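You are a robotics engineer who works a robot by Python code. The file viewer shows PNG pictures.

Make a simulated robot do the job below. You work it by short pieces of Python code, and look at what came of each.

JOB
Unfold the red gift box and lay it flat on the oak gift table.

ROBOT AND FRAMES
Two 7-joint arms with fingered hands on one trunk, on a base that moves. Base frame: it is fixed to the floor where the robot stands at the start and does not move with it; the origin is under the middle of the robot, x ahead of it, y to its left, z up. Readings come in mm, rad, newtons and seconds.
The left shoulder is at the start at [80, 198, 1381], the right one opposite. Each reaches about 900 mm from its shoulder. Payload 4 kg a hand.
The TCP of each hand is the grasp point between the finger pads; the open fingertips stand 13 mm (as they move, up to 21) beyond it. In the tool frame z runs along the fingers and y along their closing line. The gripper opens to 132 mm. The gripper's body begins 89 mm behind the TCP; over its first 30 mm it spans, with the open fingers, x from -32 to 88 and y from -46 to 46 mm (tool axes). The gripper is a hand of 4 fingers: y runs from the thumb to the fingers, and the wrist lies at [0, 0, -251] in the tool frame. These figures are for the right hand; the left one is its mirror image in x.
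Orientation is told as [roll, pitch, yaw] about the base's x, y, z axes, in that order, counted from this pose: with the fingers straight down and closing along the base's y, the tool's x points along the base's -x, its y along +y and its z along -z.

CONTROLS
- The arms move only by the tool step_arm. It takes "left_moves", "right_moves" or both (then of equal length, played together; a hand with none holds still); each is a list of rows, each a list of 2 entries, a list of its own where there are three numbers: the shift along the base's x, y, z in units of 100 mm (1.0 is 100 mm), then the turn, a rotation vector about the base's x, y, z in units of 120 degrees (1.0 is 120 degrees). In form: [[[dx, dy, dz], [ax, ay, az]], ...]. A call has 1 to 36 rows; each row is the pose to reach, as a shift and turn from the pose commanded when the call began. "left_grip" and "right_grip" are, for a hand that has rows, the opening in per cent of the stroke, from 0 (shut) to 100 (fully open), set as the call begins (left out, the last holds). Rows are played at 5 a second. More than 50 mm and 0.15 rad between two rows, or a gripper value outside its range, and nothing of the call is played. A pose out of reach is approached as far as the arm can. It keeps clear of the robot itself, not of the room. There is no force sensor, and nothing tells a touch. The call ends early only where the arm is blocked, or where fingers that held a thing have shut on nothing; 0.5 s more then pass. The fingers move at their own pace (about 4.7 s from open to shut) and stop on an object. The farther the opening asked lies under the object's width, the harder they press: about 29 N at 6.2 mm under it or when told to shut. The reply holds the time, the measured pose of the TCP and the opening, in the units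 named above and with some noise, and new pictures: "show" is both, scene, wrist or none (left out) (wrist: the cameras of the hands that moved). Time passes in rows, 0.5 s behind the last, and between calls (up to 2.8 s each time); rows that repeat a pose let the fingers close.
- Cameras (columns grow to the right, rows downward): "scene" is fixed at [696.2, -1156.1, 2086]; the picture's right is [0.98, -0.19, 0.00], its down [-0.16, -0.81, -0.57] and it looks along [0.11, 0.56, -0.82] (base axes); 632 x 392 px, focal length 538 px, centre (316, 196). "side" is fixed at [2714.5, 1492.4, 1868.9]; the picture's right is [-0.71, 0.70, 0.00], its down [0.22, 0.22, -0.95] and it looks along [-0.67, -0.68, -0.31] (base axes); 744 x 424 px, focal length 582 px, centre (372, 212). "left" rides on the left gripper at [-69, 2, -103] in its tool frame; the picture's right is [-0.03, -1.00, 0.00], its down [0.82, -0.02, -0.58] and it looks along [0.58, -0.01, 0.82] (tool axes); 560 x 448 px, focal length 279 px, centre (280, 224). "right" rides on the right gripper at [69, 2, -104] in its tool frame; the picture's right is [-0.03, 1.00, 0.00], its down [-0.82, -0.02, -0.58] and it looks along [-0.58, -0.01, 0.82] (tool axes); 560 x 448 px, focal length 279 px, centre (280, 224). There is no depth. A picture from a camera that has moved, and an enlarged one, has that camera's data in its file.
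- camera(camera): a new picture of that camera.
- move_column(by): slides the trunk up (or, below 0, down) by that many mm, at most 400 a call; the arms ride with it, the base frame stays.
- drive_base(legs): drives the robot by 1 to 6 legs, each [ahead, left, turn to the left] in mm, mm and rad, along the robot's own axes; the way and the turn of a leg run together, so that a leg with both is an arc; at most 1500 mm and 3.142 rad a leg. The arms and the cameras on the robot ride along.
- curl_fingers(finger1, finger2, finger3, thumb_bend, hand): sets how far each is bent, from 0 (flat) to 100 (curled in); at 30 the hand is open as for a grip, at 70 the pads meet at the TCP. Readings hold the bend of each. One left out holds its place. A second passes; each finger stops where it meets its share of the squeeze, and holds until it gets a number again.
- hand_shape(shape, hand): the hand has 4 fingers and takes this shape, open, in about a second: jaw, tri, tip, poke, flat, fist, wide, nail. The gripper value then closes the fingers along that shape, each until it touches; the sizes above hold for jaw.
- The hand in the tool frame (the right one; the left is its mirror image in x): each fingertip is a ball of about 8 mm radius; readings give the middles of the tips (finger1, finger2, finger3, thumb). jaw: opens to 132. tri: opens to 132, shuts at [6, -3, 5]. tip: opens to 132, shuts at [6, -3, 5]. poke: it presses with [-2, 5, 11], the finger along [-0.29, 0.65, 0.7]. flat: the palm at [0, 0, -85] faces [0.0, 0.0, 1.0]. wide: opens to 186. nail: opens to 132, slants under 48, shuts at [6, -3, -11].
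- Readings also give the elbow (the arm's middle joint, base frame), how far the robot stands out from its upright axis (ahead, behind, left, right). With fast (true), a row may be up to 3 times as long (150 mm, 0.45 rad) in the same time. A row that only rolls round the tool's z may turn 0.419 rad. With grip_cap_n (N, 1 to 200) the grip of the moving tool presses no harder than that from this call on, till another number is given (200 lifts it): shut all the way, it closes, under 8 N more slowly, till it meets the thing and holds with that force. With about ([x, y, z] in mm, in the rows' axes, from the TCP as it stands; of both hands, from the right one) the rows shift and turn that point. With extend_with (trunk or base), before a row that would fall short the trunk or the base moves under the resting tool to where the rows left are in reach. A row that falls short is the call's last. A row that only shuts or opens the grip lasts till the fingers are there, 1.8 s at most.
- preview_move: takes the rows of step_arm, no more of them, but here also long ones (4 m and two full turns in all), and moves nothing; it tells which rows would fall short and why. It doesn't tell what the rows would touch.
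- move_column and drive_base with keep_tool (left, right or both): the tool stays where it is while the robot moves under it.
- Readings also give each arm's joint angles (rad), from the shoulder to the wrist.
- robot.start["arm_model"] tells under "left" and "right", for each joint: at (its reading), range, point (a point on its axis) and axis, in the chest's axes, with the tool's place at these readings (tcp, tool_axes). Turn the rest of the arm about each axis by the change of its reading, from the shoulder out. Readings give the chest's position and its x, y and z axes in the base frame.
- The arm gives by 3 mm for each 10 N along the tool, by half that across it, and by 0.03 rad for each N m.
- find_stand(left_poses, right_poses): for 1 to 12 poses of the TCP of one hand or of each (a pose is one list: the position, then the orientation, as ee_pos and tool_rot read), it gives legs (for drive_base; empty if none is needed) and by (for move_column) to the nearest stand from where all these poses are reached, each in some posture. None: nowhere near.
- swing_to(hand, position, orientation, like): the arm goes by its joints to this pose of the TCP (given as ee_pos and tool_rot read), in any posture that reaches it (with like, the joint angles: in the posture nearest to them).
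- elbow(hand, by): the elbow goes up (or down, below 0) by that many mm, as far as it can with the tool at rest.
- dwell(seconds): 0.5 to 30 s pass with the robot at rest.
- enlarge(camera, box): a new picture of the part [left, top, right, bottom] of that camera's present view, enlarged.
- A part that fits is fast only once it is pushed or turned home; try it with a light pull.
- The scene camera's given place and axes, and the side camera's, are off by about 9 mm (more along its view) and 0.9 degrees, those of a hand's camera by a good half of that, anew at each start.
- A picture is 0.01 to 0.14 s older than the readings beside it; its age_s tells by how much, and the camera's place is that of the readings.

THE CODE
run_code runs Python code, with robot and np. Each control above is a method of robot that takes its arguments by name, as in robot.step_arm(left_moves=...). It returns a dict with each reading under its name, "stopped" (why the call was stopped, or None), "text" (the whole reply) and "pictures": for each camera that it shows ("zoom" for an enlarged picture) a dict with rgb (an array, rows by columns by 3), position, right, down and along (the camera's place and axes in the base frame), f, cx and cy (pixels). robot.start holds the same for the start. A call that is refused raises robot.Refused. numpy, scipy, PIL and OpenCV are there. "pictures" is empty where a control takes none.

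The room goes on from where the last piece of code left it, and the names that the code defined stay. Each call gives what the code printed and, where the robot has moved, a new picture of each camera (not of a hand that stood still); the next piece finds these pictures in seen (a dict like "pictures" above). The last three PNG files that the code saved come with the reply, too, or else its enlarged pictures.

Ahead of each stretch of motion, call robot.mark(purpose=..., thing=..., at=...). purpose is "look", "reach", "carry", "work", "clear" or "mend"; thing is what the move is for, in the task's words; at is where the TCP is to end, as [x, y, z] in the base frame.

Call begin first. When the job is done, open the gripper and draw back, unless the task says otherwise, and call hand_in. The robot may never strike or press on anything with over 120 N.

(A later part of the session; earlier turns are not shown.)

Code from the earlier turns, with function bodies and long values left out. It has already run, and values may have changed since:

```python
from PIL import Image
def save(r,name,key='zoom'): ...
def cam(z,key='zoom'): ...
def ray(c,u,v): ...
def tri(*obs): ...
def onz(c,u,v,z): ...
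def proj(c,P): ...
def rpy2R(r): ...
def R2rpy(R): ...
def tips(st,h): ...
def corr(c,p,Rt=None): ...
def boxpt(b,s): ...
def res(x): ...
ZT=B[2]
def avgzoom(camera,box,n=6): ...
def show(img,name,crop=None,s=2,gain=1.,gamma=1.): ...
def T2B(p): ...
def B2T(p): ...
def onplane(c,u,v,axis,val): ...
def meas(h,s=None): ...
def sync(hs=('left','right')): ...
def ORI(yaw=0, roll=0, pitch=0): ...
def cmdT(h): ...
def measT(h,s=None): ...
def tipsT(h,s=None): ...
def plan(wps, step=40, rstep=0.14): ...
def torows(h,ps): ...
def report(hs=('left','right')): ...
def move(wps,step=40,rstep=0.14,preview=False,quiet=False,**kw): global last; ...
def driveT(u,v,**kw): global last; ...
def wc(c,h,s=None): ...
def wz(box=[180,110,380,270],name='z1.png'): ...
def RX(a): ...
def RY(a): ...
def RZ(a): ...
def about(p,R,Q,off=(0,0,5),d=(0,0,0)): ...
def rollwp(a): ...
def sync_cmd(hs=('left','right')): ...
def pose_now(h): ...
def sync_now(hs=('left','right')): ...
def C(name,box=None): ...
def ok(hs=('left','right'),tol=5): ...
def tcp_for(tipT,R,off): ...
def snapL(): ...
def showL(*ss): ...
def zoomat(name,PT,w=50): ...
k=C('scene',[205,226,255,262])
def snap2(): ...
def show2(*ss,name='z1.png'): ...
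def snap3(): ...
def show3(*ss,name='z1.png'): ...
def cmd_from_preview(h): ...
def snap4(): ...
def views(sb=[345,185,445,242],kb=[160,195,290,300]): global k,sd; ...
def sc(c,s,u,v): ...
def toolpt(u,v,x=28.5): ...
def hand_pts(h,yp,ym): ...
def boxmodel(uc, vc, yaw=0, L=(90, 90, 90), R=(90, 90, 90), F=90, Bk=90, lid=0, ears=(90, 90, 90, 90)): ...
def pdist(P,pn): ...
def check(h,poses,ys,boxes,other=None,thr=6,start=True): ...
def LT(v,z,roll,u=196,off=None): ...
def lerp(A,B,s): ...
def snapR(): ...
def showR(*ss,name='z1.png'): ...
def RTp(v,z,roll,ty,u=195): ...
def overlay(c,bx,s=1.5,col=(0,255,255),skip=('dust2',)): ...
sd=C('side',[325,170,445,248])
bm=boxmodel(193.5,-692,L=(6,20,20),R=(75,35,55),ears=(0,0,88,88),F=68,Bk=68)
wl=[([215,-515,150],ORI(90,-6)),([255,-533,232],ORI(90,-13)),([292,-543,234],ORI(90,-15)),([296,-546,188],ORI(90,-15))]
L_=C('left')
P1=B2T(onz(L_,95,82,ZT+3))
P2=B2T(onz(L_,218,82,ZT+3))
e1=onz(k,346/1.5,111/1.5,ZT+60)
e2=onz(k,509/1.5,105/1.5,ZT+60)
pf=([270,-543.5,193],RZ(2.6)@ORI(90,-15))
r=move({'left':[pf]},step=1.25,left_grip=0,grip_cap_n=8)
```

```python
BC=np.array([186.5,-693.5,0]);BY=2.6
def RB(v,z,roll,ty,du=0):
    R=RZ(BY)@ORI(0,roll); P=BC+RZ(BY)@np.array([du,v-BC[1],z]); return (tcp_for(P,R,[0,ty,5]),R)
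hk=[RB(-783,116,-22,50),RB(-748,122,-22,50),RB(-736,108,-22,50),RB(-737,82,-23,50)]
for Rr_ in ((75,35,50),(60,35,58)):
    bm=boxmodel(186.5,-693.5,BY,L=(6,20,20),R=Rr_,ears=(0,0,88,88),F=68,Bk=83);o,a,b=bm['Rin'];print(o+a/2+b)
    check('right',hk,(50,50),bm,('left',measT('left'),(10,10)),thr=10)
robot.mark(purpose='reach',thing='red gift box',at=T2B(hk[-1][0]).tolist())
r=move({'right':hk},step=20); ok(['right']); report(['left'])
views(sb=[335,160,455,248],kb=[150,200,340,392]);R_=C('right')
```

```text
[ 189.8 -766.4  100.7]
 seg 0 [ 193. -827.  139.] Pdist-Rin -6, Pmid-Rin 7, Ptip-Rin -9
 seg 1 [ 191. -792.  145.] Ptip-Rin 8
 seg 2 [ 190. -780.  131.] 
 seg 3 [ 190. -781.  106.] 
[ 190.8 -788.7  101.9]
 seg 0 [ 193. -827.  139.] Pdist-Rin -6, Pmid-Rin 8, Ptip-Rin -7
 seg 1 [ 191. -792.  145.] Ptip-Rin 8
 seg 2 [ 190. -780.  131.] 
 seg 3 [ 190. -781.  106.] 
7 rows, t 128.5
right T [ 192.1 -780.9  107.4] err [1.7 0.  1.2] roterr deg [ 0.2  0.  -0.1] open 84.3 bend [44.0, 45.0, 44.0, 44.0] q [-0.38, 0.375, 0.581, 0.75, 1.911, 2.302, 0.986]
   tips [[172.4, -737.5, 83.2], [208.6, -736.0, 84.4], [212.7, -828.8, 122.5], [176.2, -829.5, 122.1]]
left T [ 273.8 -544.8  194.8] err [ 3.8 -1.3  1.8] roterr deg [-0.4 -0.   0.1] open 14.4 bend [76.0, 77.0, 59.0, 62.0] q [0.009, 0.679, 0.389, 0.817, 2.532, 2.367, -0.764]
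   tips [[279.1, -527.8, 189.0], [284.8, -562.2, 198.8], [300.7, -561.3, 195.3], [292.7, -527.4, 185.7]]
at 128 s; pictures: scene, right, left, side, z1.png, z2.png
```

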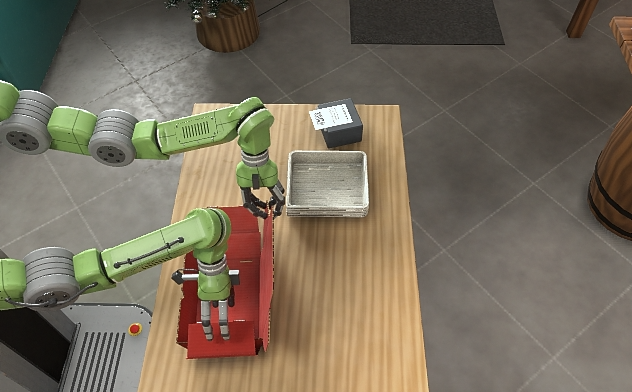

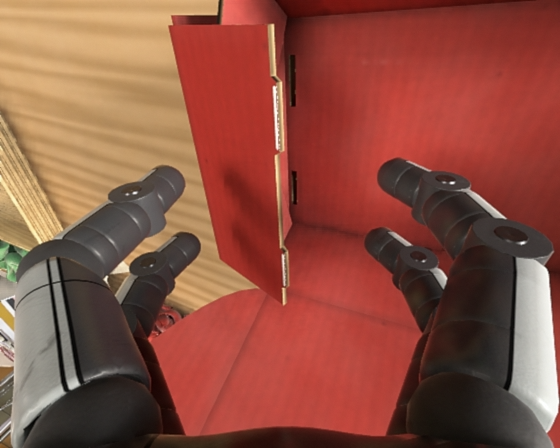

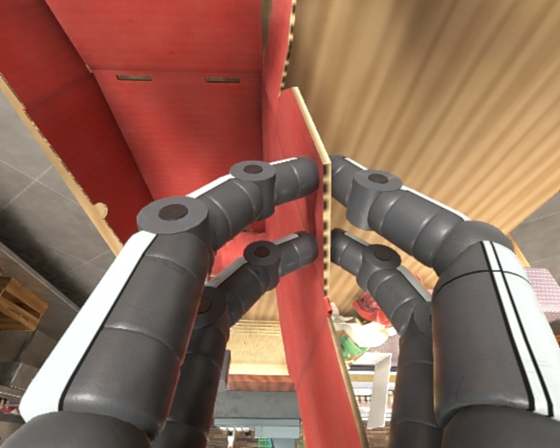

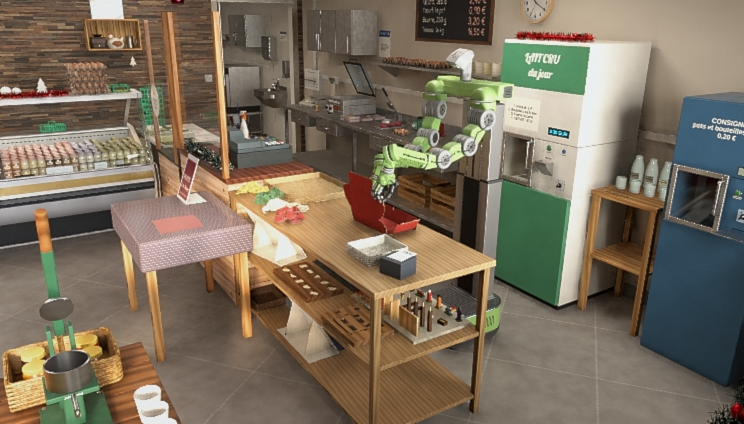

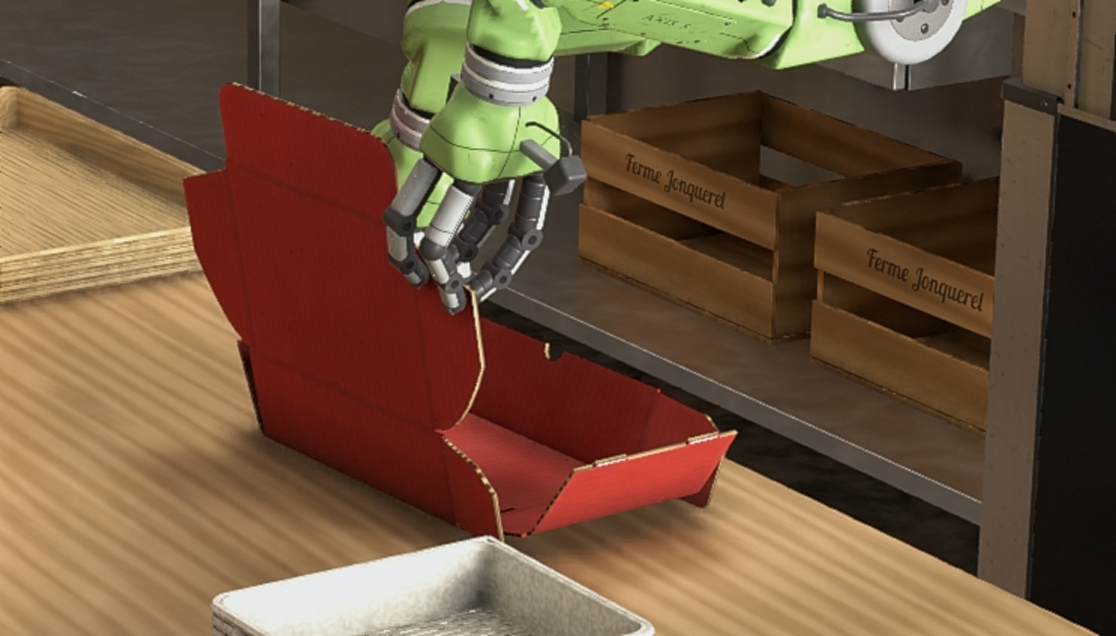

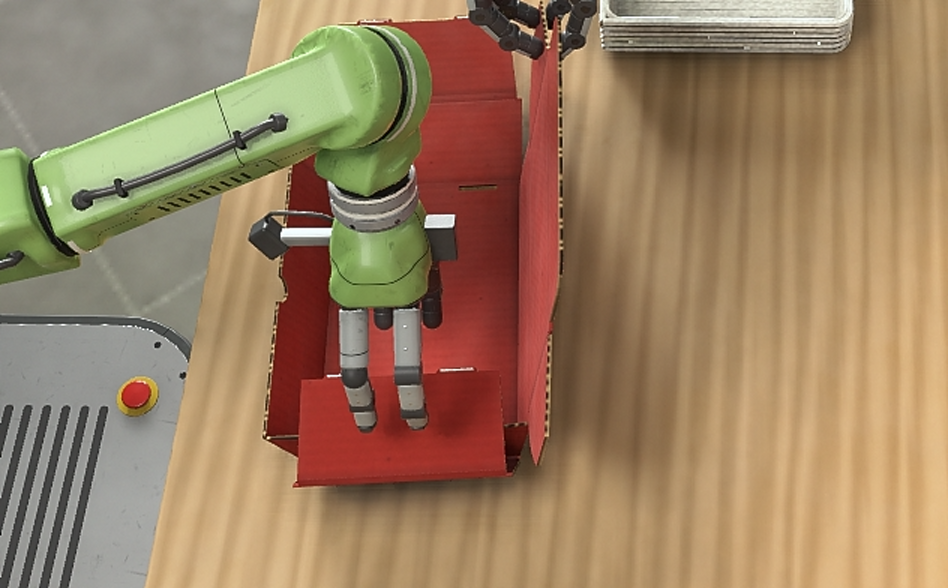

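```python
x,e=tri((R_,271,25),sc(k,1.5,301,380));print(B2T(x),e)
x2,e=tri((R_,284,304),sc(k,1.5,498,370));print(B2T(x2),e)
assert 93<B2T(x)[2]<110 and -805<B2T(x)[1]<-775
robot.mark(purpose='work',thing='red gift box',at=T2B(RB(-947,6,-14,40)[0]).tolist())
r=move({'right':[RB(-788,83,-25,40)]},step=6,right_grip=48); ok(['right'])
r=move({'right':[RB(-802,88,-25,40),RB(-820,91,-25,40),RB(-855,88,-22,40),RB(-891,72,-20,40),RB(-924,50,-17,40),RB(-941,31,-15,40),RB(-947,14,-14,40),RB(-947,6,-14,40)]},step=[9,12,18,20,20,14,10,8])
views(sb=[315,160,455,248],kb=[140,260,300,392]);R_=C('right')
```

```text
[ 118.9 -791.    98. ] [1.2, 1.2]
[ 263.2 -782.2   97.5] [0.3, 0.3]
7 rows, t 130.3
right T [ 191.1 -821.4  105.2] err [-1.3  0.6  0.7] roterr deg [ 0.1 -0.1 -0. ] open 63.1 bend [51.0, 51.0, 51.0, 51.0] q [-0.325, 0.312, 0.616, 0.789, 1.878, 2.286, 0.932]
   tips [[171.0, -787.6, 83.9], [207.6, -788.2, 84.4], [210.9, -858.7, 117.6], [175.0, -859.2, 117.9]]
18 rows, t 134.2
right T [ 197.8 -985.5   22.1] err [-1.9 -1.2  1.5] roterr deg [ 0.2  0.2 -0.2] open 63.0 bend [51.0, 52.0, 51.0, 51.0] q [0.091, 0.326, 0.422, 0.833, 2.302, 1.881, 0.834]
   tips [[177.6, -948.1, 8.0], [214.6, -948.8, 7.3], [217.7, -1024.6, 26.8], [181.8, -1025.0, 27.4]]
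at 134 s; pictures: scene, right, side, z1.png, z2.png
```

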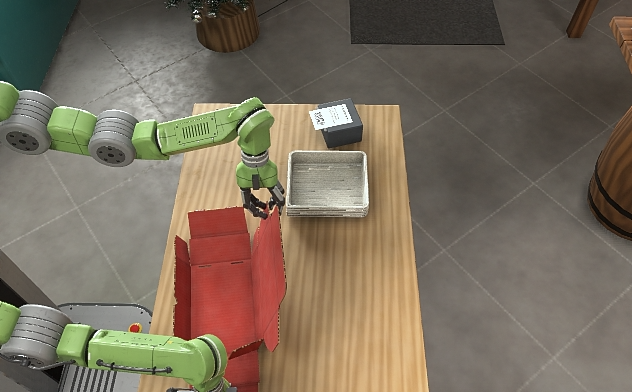

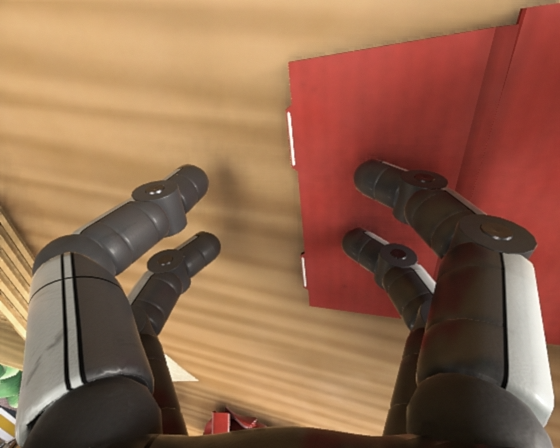

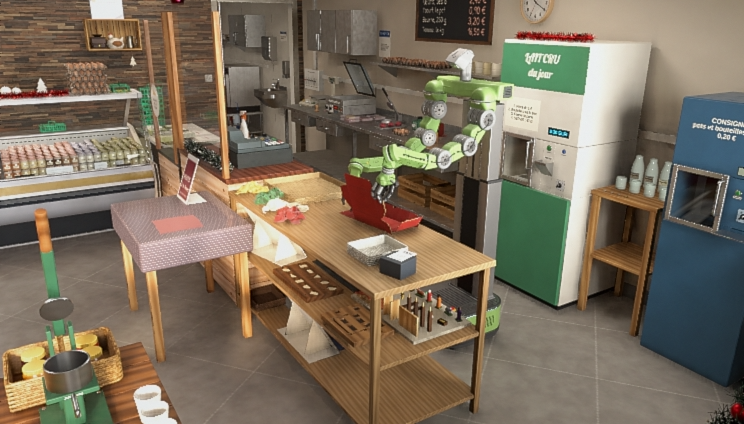

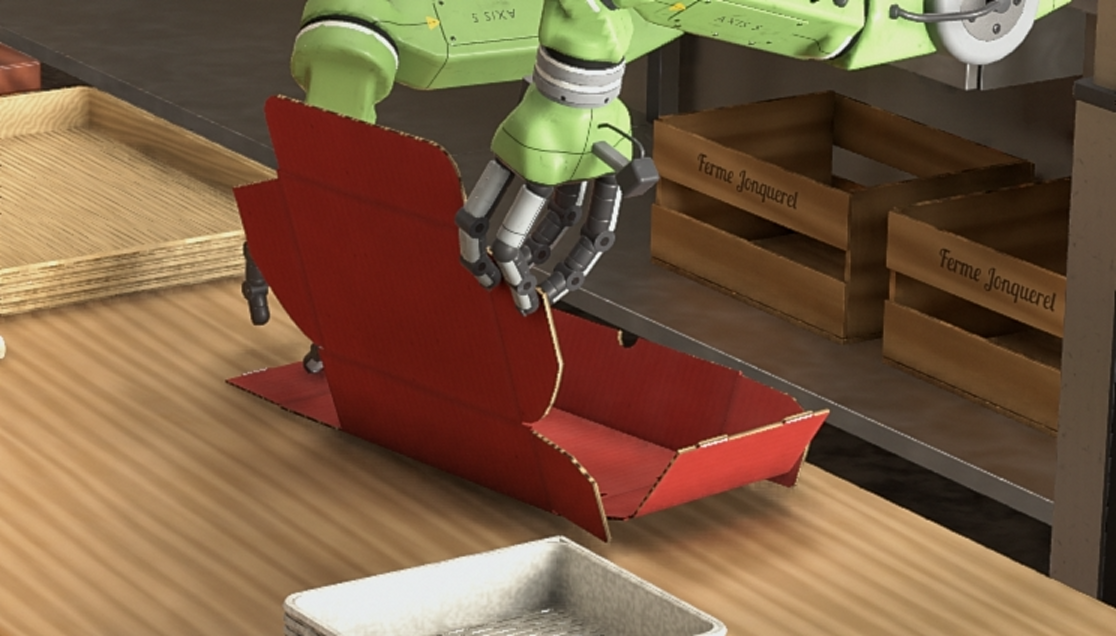

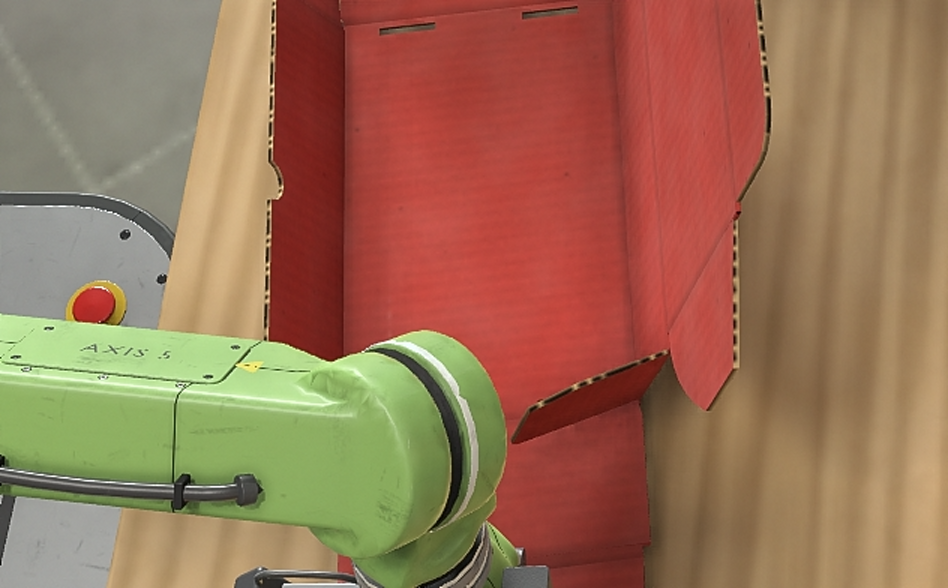

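```python
report()
def S3(c,u,v,z=3,s=1.5): return B2T(onz(c,u/s,v/s,ZT+z))
print('slots',S3(k,380,33),S3(k,578,10),'back crease R',S3(k,641,401),'apex back',S3(k,651,545))
print('edge',B2T(onz(R_,289,62,ZT+3)),B2T(onz(R_,309,306,ZT+3)),'apex front',B2T(onz(R_,521,9,ZT+3)))
a=C('right',[470,0,560,72]);L_=C('left');show(np.hstack([a['rgb'],L_['rgb']]),'z3.png',s=1.5,gain=1.3,gamma=.8)
bm=boxmodel(180,-697,7.5,L=(6,20,20),R=(0,0,0),ears=(0,0,68,68),F=68,Bk=72)
k=C('scene',[130,190,330,392])
Image.fromarray(overlay(k,bm)).save('z2.png');Image.fromarray(overlay(sd,bm)).save('z1.png')
```

```text
left T [ 273.4 -545.4  193.6] err [ 3.4 -1.9  0.6] roterr deg [-0.4  0.1  0.2] open 15.2 bend [76.0, 77.0, 59.0, 62.0] q [0.01, 0.679, 0.387, 0.817, 2.534, 2.365, -0.763]
   tips [[279.3, -528.5, 188.4], [284.0, -562.2, 197.9], [301.2, -562.6, 194.4], [292.2, -528.0, 184.4]]
right T [ 197.8 -985.5   22.1] err [-1.9 -1.2  1.5] roterr deg [ 0.2  0.2 -0.2] open 63.0 bend [51.0, 52.0, 51.0, 51.0] q [0.091, 0.326, 0.422, 0.833, 2.302, 1.881, 0.834]
   tips [[177.6, -948.1, 8.0], [214.6, -948.8, 7.3], [217.7, -1024.6, 26.8], [181.8, -1025.0, 27.4]]
slots [  98.  -598.9    3. ] [ 213.2 -582.6    3. ] back crease R [ 267.7 -817.2    3. ] apex back [ 278.5 -892.8    3. ]
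edge [ 137.4 -987.5    3. ] [ 276.7 -969.     3. ] apex front [ 120.8 -916.5    3. ]
at 134 s; pictures: z3.png, z2.png, z1.png
```

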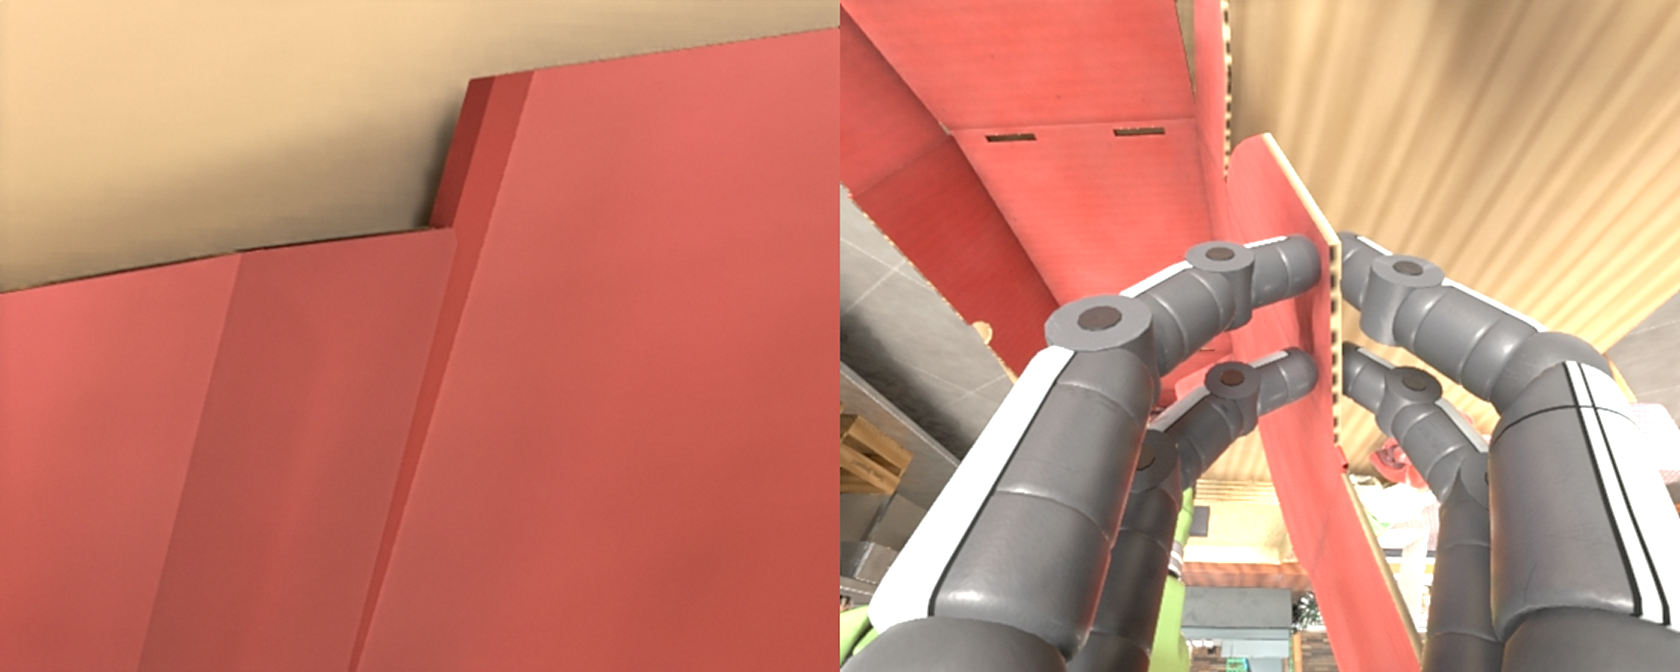

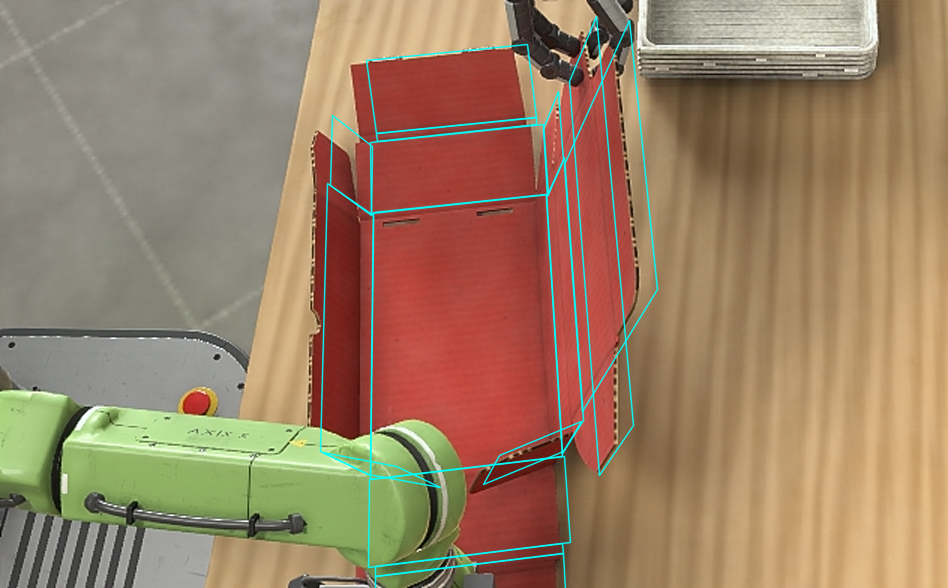

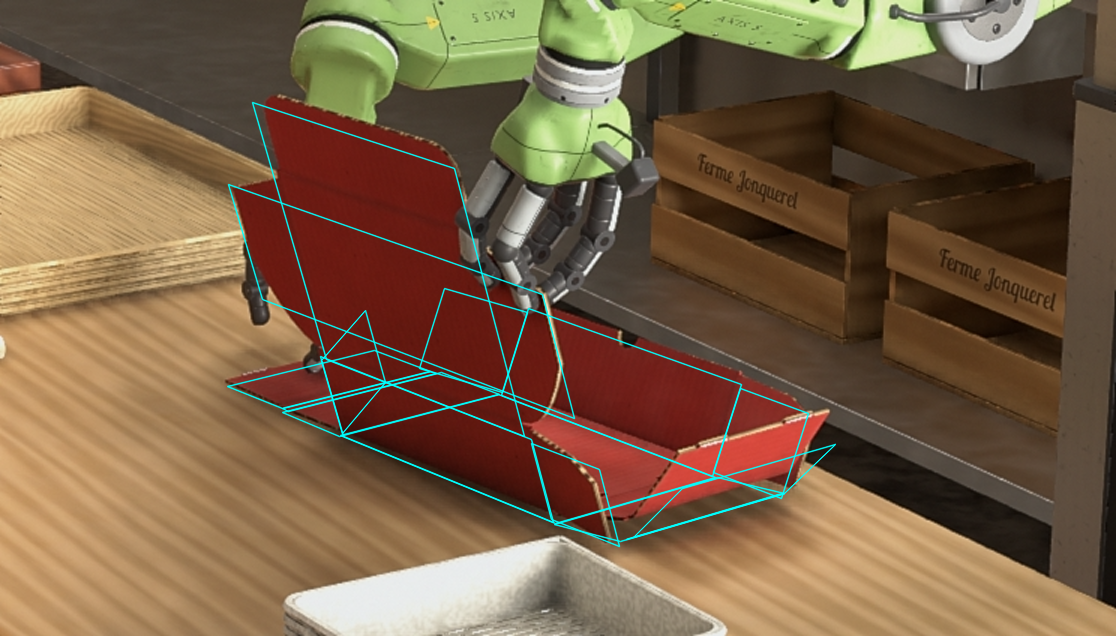

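```python
for nm,o in dict(s1=((L_,(986-840)/1.5,139/1.5),sc(k,1.5,383,224)),s2=((L_,(1165-840)/1.5,131/1.5),sc(k,1.5,513,211))).items():
    x,e=tri(*o);print(nm,B2T(x),e)
for nm,o in dict(edge_f=(sc(k,1.5,351,65),sc(sd,1.5,829,411)),edge_b=(sc(k,1.5,513,50),sc(sd,1.5,679,452)),earBroot=(sc(k,1.5,553,166),sc(sd,1.5,531,428)),earFroot=(sc(k,1.5,315,190),sc(sd,1.5,741,374))).items():
    x,e=tri(*o);print(nm,B2T(x),e)
```

```text
s1 [  96.2 -596.1    0.7] [0.6, 0.6]
s2 [ 213.4 -581.9    0.1] [0.5, 0.5]
edge_f [  66.5 -478.    81.1] [0.1, 0.1]
edge_b [ 211.1 -460.2   81.3] [0.5, 0.5]
earBroot [ 256.  -576.2   73. ] [0.4, 0.4]
earFroot [  52.4 -601.5   72. ] [0.9, 0.9]
at 134 s; pictures: none, as the robot has not moved
```

```python
BC=np.array([171,-707.,0]);BY=7.7
def BP(x,y,z,yaw=0,roll=0,pitch=0): return (BC+RZ(BY)@np.array([x,y,z],float),RZ(BY)@ORI(yaw,roll,pitch))
def toB(p): return RZ(-BY)@(np.array(p)-BC)
print(toB(cmdT('right')[0]))
bm=boxmodel(BC[0],BC[1],BY,L=(17,20,20),R=(17,20,20),ears=(0,0,68,68),F=68,Bk=72)
wr=[BP(-8,-268,62,-5,-13),BP(-6,-240,112,5,-10),BP(-3,-190,135,35,-5),BP(0,-115,135,70,0),BP(0,-80,112,90,0),BP(0,-78,62,90,0)]
check('right',wr,[(38,38),(32,32),(24,24),(12,12),(6,6),(6,6)],bm,('left',measT('left'),(10,10)),thr=12)
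r=move({'right':wr+[BP(0,-184,20,90,0)]},preview=True)
if r['text'].startswith('every'):
    robot.mark(purpose='reach',thing='red gift box',at=T2B(wr[-1][0]).tolist())
    r=move({'right':wr[:-1]},step=22,right_grip=0,grip_cap_n=200); ok(['right'])
    views(sb=[315,160,455,248],kb=[130,190,330,392]);R_=C('right')
    Image.fromarray(overlay(k,bm)).save('z2.png');Image.fromarray(overlay(R_,bm,s=2)).save('z3.png')
```

```text
[  -8.7 -278.6   20.5]
 seg 0 [ 199. -974.   62.] Pdist-Rin -9, Pdist-table 7, Pmid-Rin -11, Pprox-Rin -12, Ptip-Rin 7, Ptip-table 4
 seg 1 [ 197. -946.  112.] Pdist-Rin -9, Pmid-Rin -4, Ptip-Rin -7
 seg 2 [ 193. -896.  135.] 
 seg 3 [ 186. -821.  135.] 
 seg 4 [ 182. -786.  112.] 
 seg 5 [ 181. -784.   62.] 
21 rows every row is in reach
right fingertips at the last pose, as now bent (base frame): [[513.0, -773.0, 839.0], [517.0, -737.0, 839.0], [595.0, -743.0, 839.0], [591.0, -779.0, 839.0]]
17 rows, t 138.1
right T [ 181.2 -786.6  112.2] err [-0.5 -0.3  0.2] roterr deg [-0.3  0.  -0.1] open 0.0 bend [70.0, 70.0, 71.0, 70.0] q [-0.192, 0.136, 0.901, 0.737, 2.353, 2.211, -0.728]
   tips [[176.1, -805.2, 107.5], [172.9, -769.4, 105.2], [184.7, -768.2, 106.7], [187.9, -803.9, 106.9]]
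at 138 s; pictures: scene, right, side, z1.png, z2.png, z3.png
```

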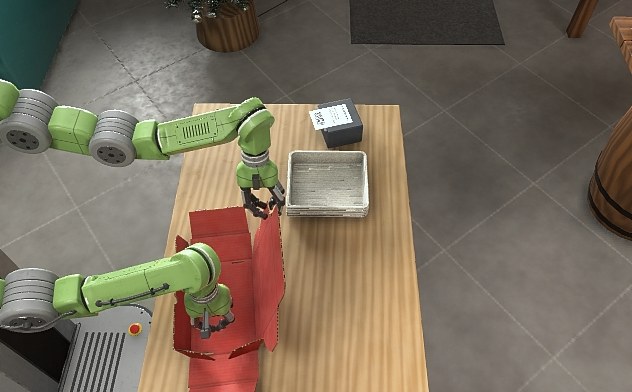

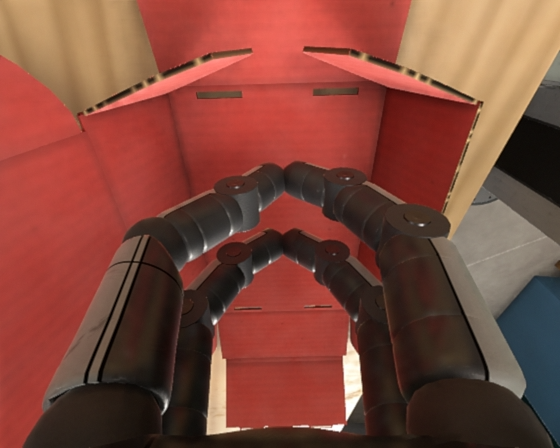

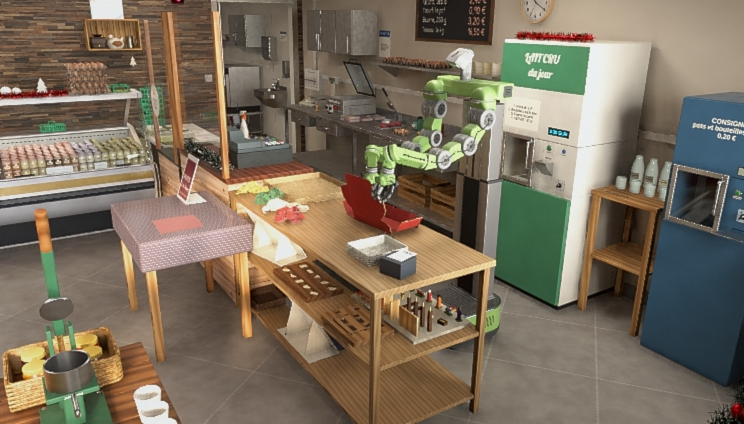

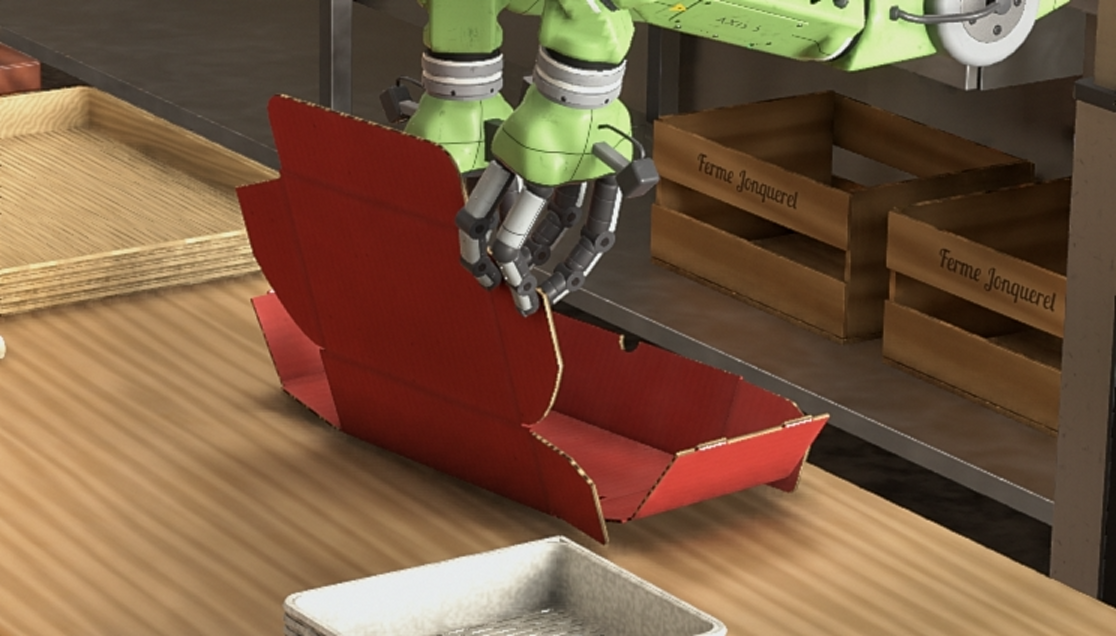

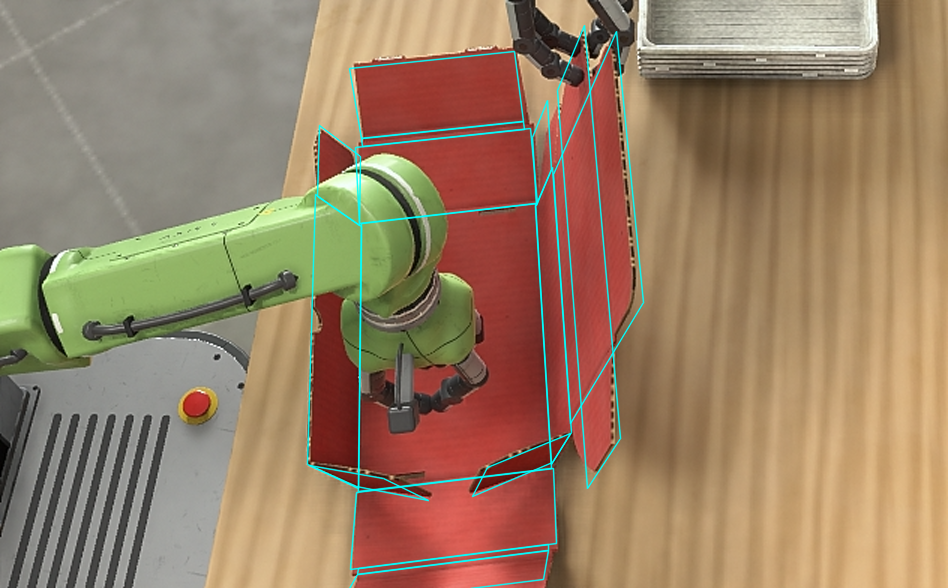

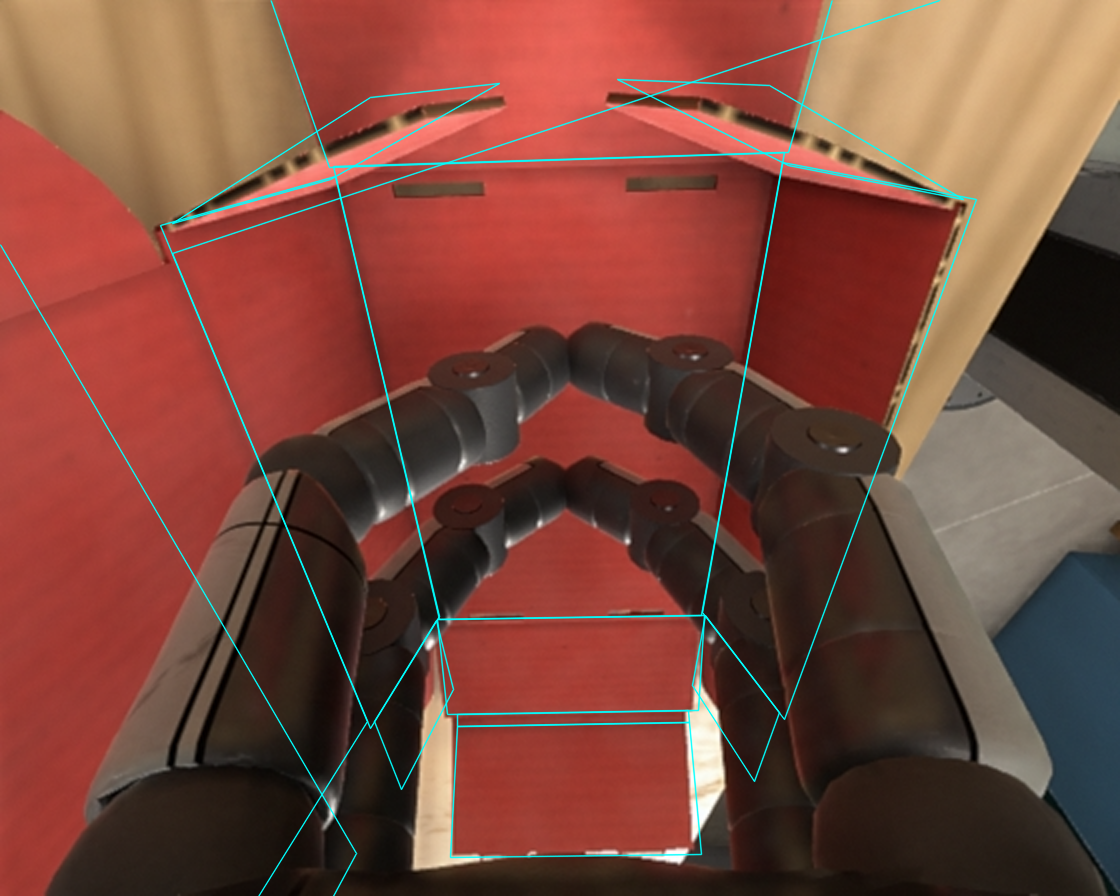

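```python
report()
import inspect
views()
```

```text
left T [ 273.7 -545.4  192. ] err [ 3.7 -1.9 -1. ] roterr deg [-0.4  0.1  0.2] open 15.2 bend [76.0, 77.0, 59.0, 62.0] q [0.01, 0.688, 0.354, 0.841, 2.531, 2.37, -0.766]
   tips [[279.5, -528.4, 186.8], [283.9, -562.1, 195.5], [301.4, -562.6, 192.8], [292.5, -528.0, 182.8]]
right T [ 181.2 -786.6  112.2] err [-0.5 -0.3  0.2] roterr deg [-0.3  0.  -0.1] open 0.0 bend [70.0, 70.0, 71.0, 70.0] q [-0.192, 0.136, 0.901, 0.737, 2.353, 2.211, -0.728]
   tips [[176.1, -805.2, 107.5], [172.9, -769.4, 105.2], [184.7, -768.2, 106.7], [187.9, -803.9, 106.9]]
at 138 s; pictures: z1.png, z2.png
```

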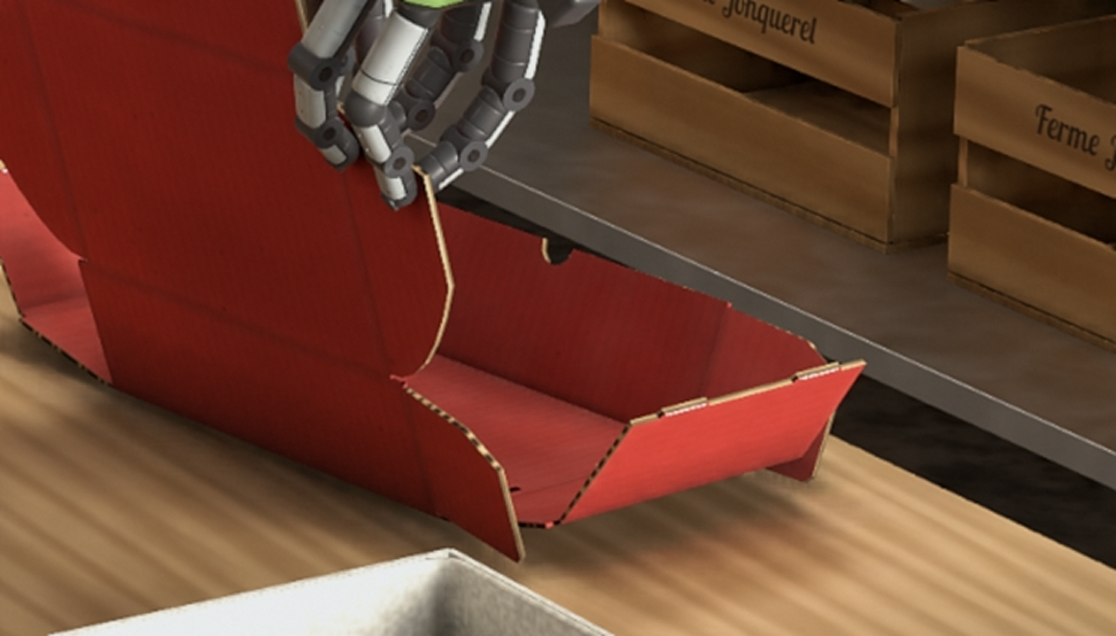

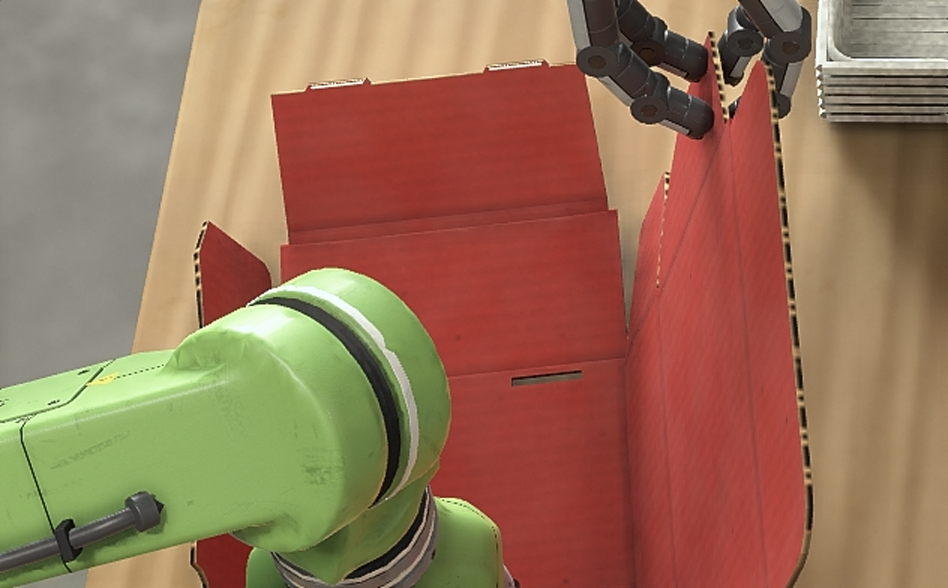

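```python
c=C('scene');show(c['rgb'],'z1.png',s=2)
c=C('right');show(c['rgb'],'z2.png',s=2)
c=C('side');show(c['rgb'],'z3.png',s=1.7)
```

```text
at 138 s; pictures: z1.png, z2.png, z3.png
```

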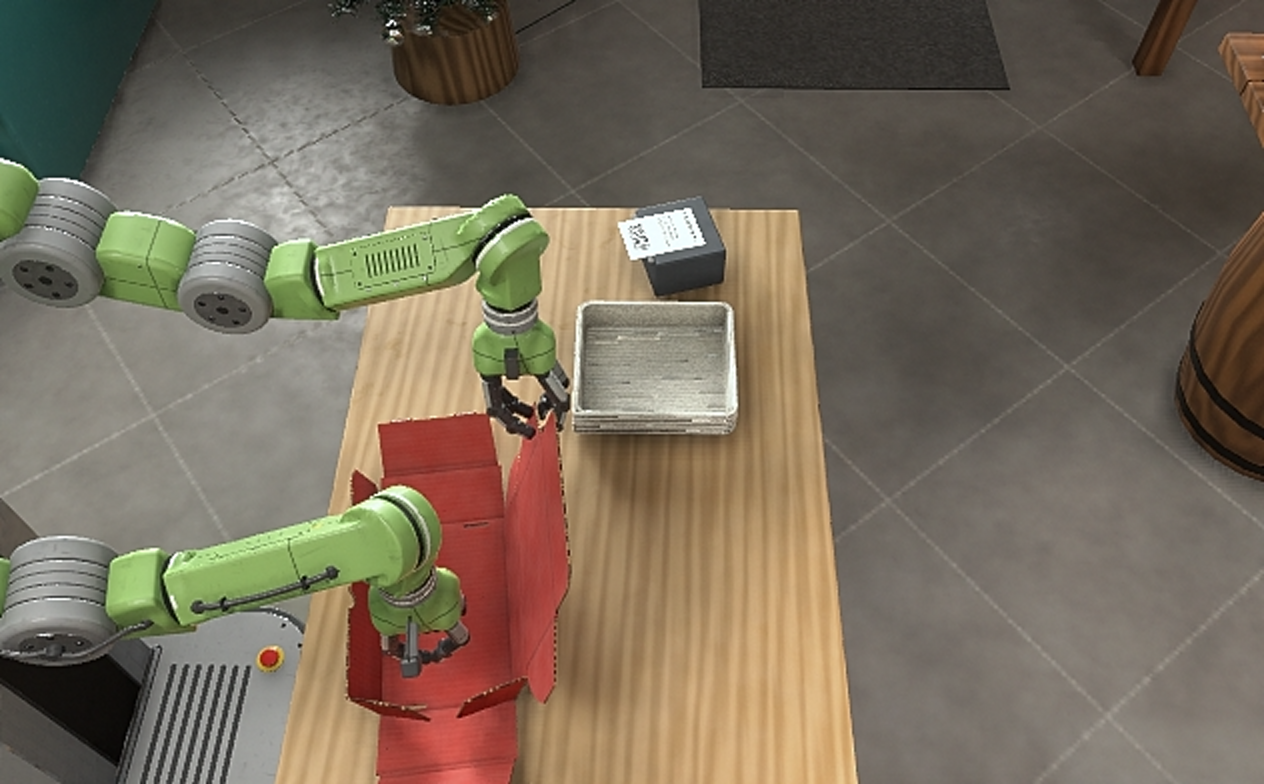

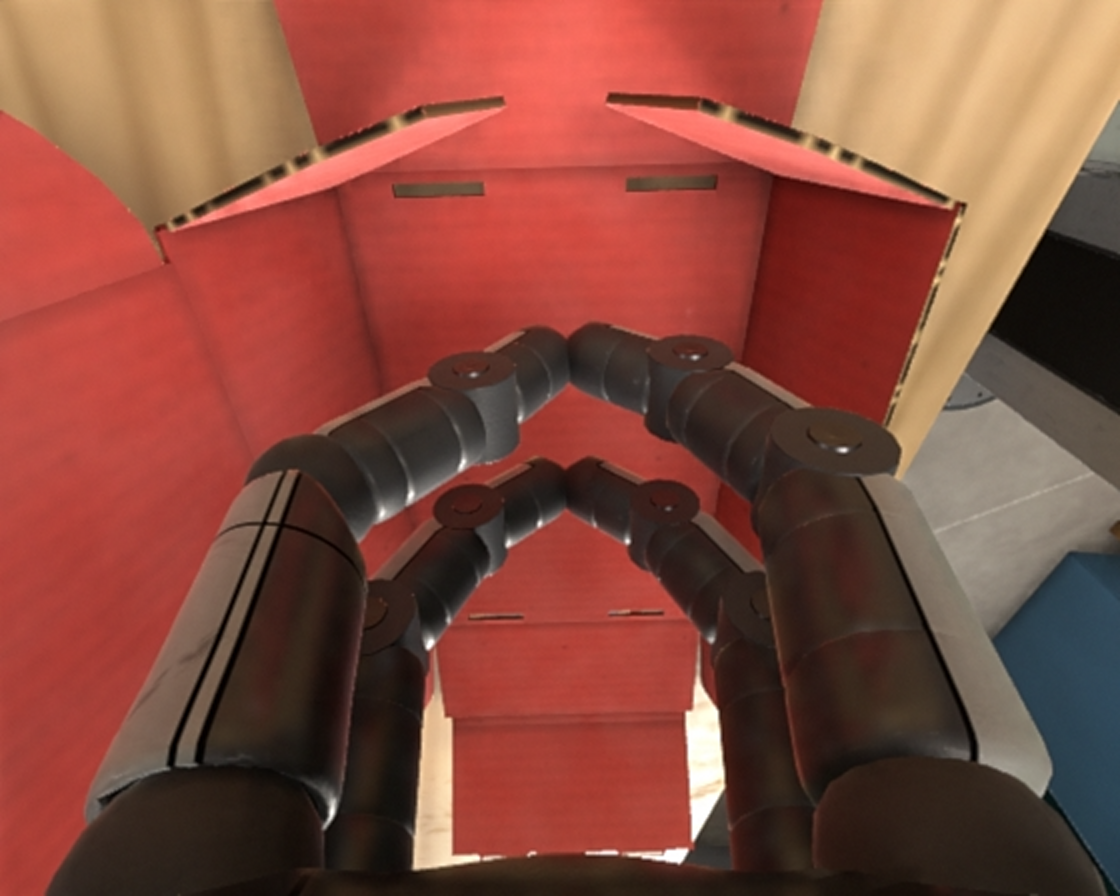

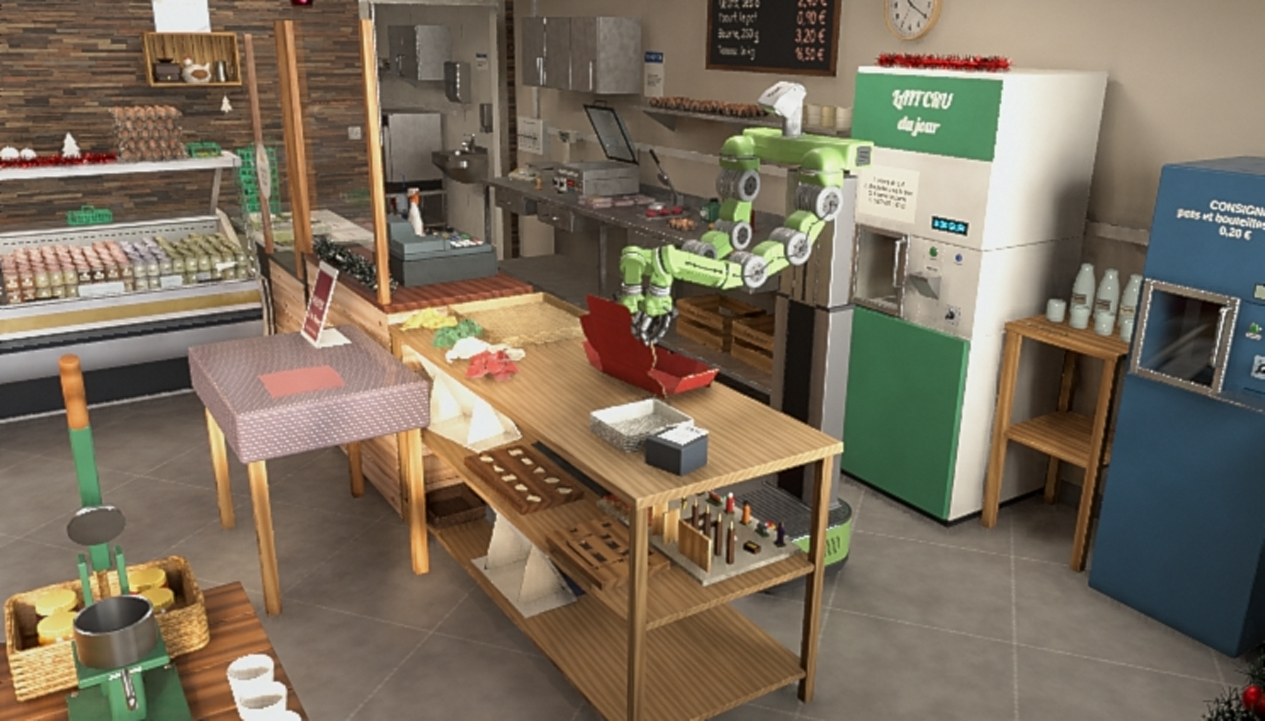

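```python
bm=boxmodel(171,-707,7.7,L=(17,20,20),R=(17,20,20),ears=(0,0,68,68),F=68,Bk=72)
W1=[BP(0,-78,62,90),BP(0,-140,58,90)]
check('right',W1,(6,6),bm,('left',cmdT('left'),(10,10)),thr=6)
bm2=boxmodel(171,-707,7.7,L=(17,20,20),R=(17,20,20),ears=(0,0,0,0),F=68,Bk=72)
W2=[BP(0,-172,55,90),BP(0,-184,38,90)]
check('right',[W1[-1]]+W2,[(50,50),(74,74)],bm2,('left',cmdT('left'),(10,10)),thr=6,start=False)
move({'right':W1+W2+[BP(0,-184,20,90)]},preview=True)
```

```text
seg 0 [ 181. -784.   62.] 
 seg 1 [ 190. -846.   58.] Mdist-earBR 2, Mmid-earBR -2, Mprox-earBR 6, Pdist-earFR 5, Pmid-earFR 2, Pprox-earFR 5
 seg 0 [ 194. -877.   55.] 
 seg 1 [ 196. -889.   38.] Mdist-Rin -8, Mdist-Rstrip 3, Mmid-Rin 3, Mtip-Rin -8, Mtip-Rstrip -1, Mtip-earBR 5, Pdist-Rin -8, Pdist-Rstrip 3, Pmid-Rin 3, Ptip-Rin -8, Ptip-Rstrip -1
7 rows every row is in reach
right fingertips at the last pose, as now bent (base frame): [[545.0, -776.0, 839.0], [549.0, -740.0, 838.0], [561.0, -741.0, 838.0], [558.0, -777.0, 839.0]]
at 138 s; pictures: scene, side
```

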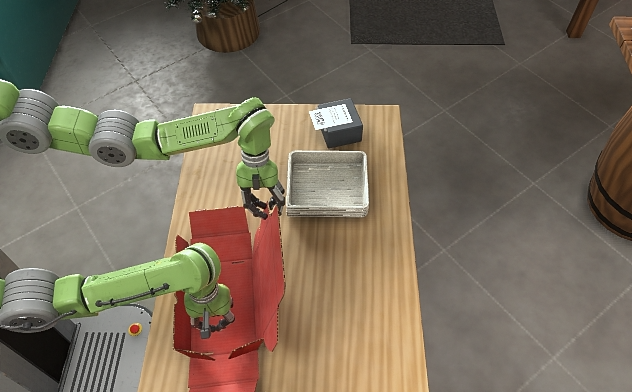

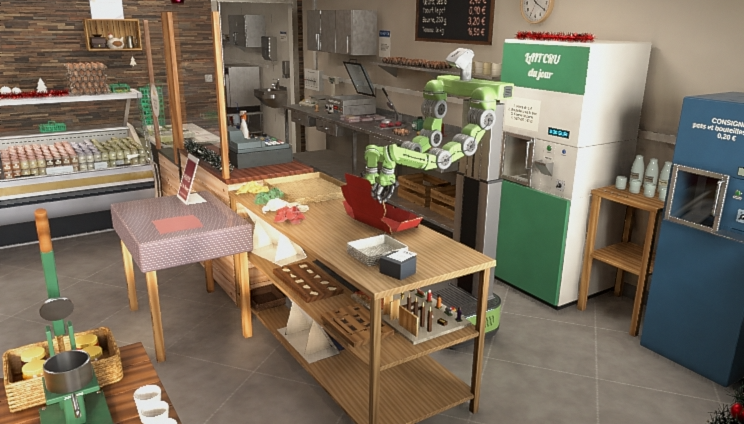

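```python
robot.mark(purpose='work',thing='red gift box',at=T2B(W2[-1][0]).tolist())
move({'right':W1},step=[25,16]); ok(('right',))
move({'right':W2},step=[5,4],right_grip=100); ok(('right',))
k=C('scene',[150,270,320,392]);show(k['rgb'],'z2.png',s=1.5)
```

```text
7 rows, t 140.7
right T [ 188.5 -845.2   59.7] err [-1.2  0.5  1.7] roterr deg [-0.1  0.  -0.1] open 0.0 bend [70.0, 71.0, 71.0, 70.0] q [-0.073, 0.175, 0.749, 0.73, 2.463, 2.028, -0.74]
   tips [[183.5, -863.9, 54.9], [179.0, -828.2, 55.1], [192.4, -826.4, 54.3], [195.3, -862.5, 54.4]]
13 rows, t 143.8
right T [ 195.2 -886.9   47.2] err [-0.5  2.5  9.2] roterr deg [ 0.4  1.6 -1.2] open 132.0 bend [26.0, 28.0, 29.0, 29.0] q [0.019, 0.265, 0.67, 0.658, 2.498, 1.983, -0.787]
   tips [[119.7, -913.0, 46.4], [117.6, -877.0, 45.6], [267.1, -861.0, 39.9], [270.2, -897.3, 40.4]]
Traceback (most recent call last):
  File "code86", line 3, in <module>
    move({'right':W2},step=[5,4],right_grip=100); ok(('right',))
                                                  ~~^^^^^^^^^^^^
  File "code24", line 4, in ok
    if last['stopped'] or np.linalg.norm(measT(h)[0]-cmdT(h)[0])>tol: raise RuntimeError('off track '+h)
                                                                      ^^^^^^^^^^^^^^^^^^^^^^^^^^^^^^^^^^
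RuntimeError: off track right
at 144 s; pictures: scene, right, side
```

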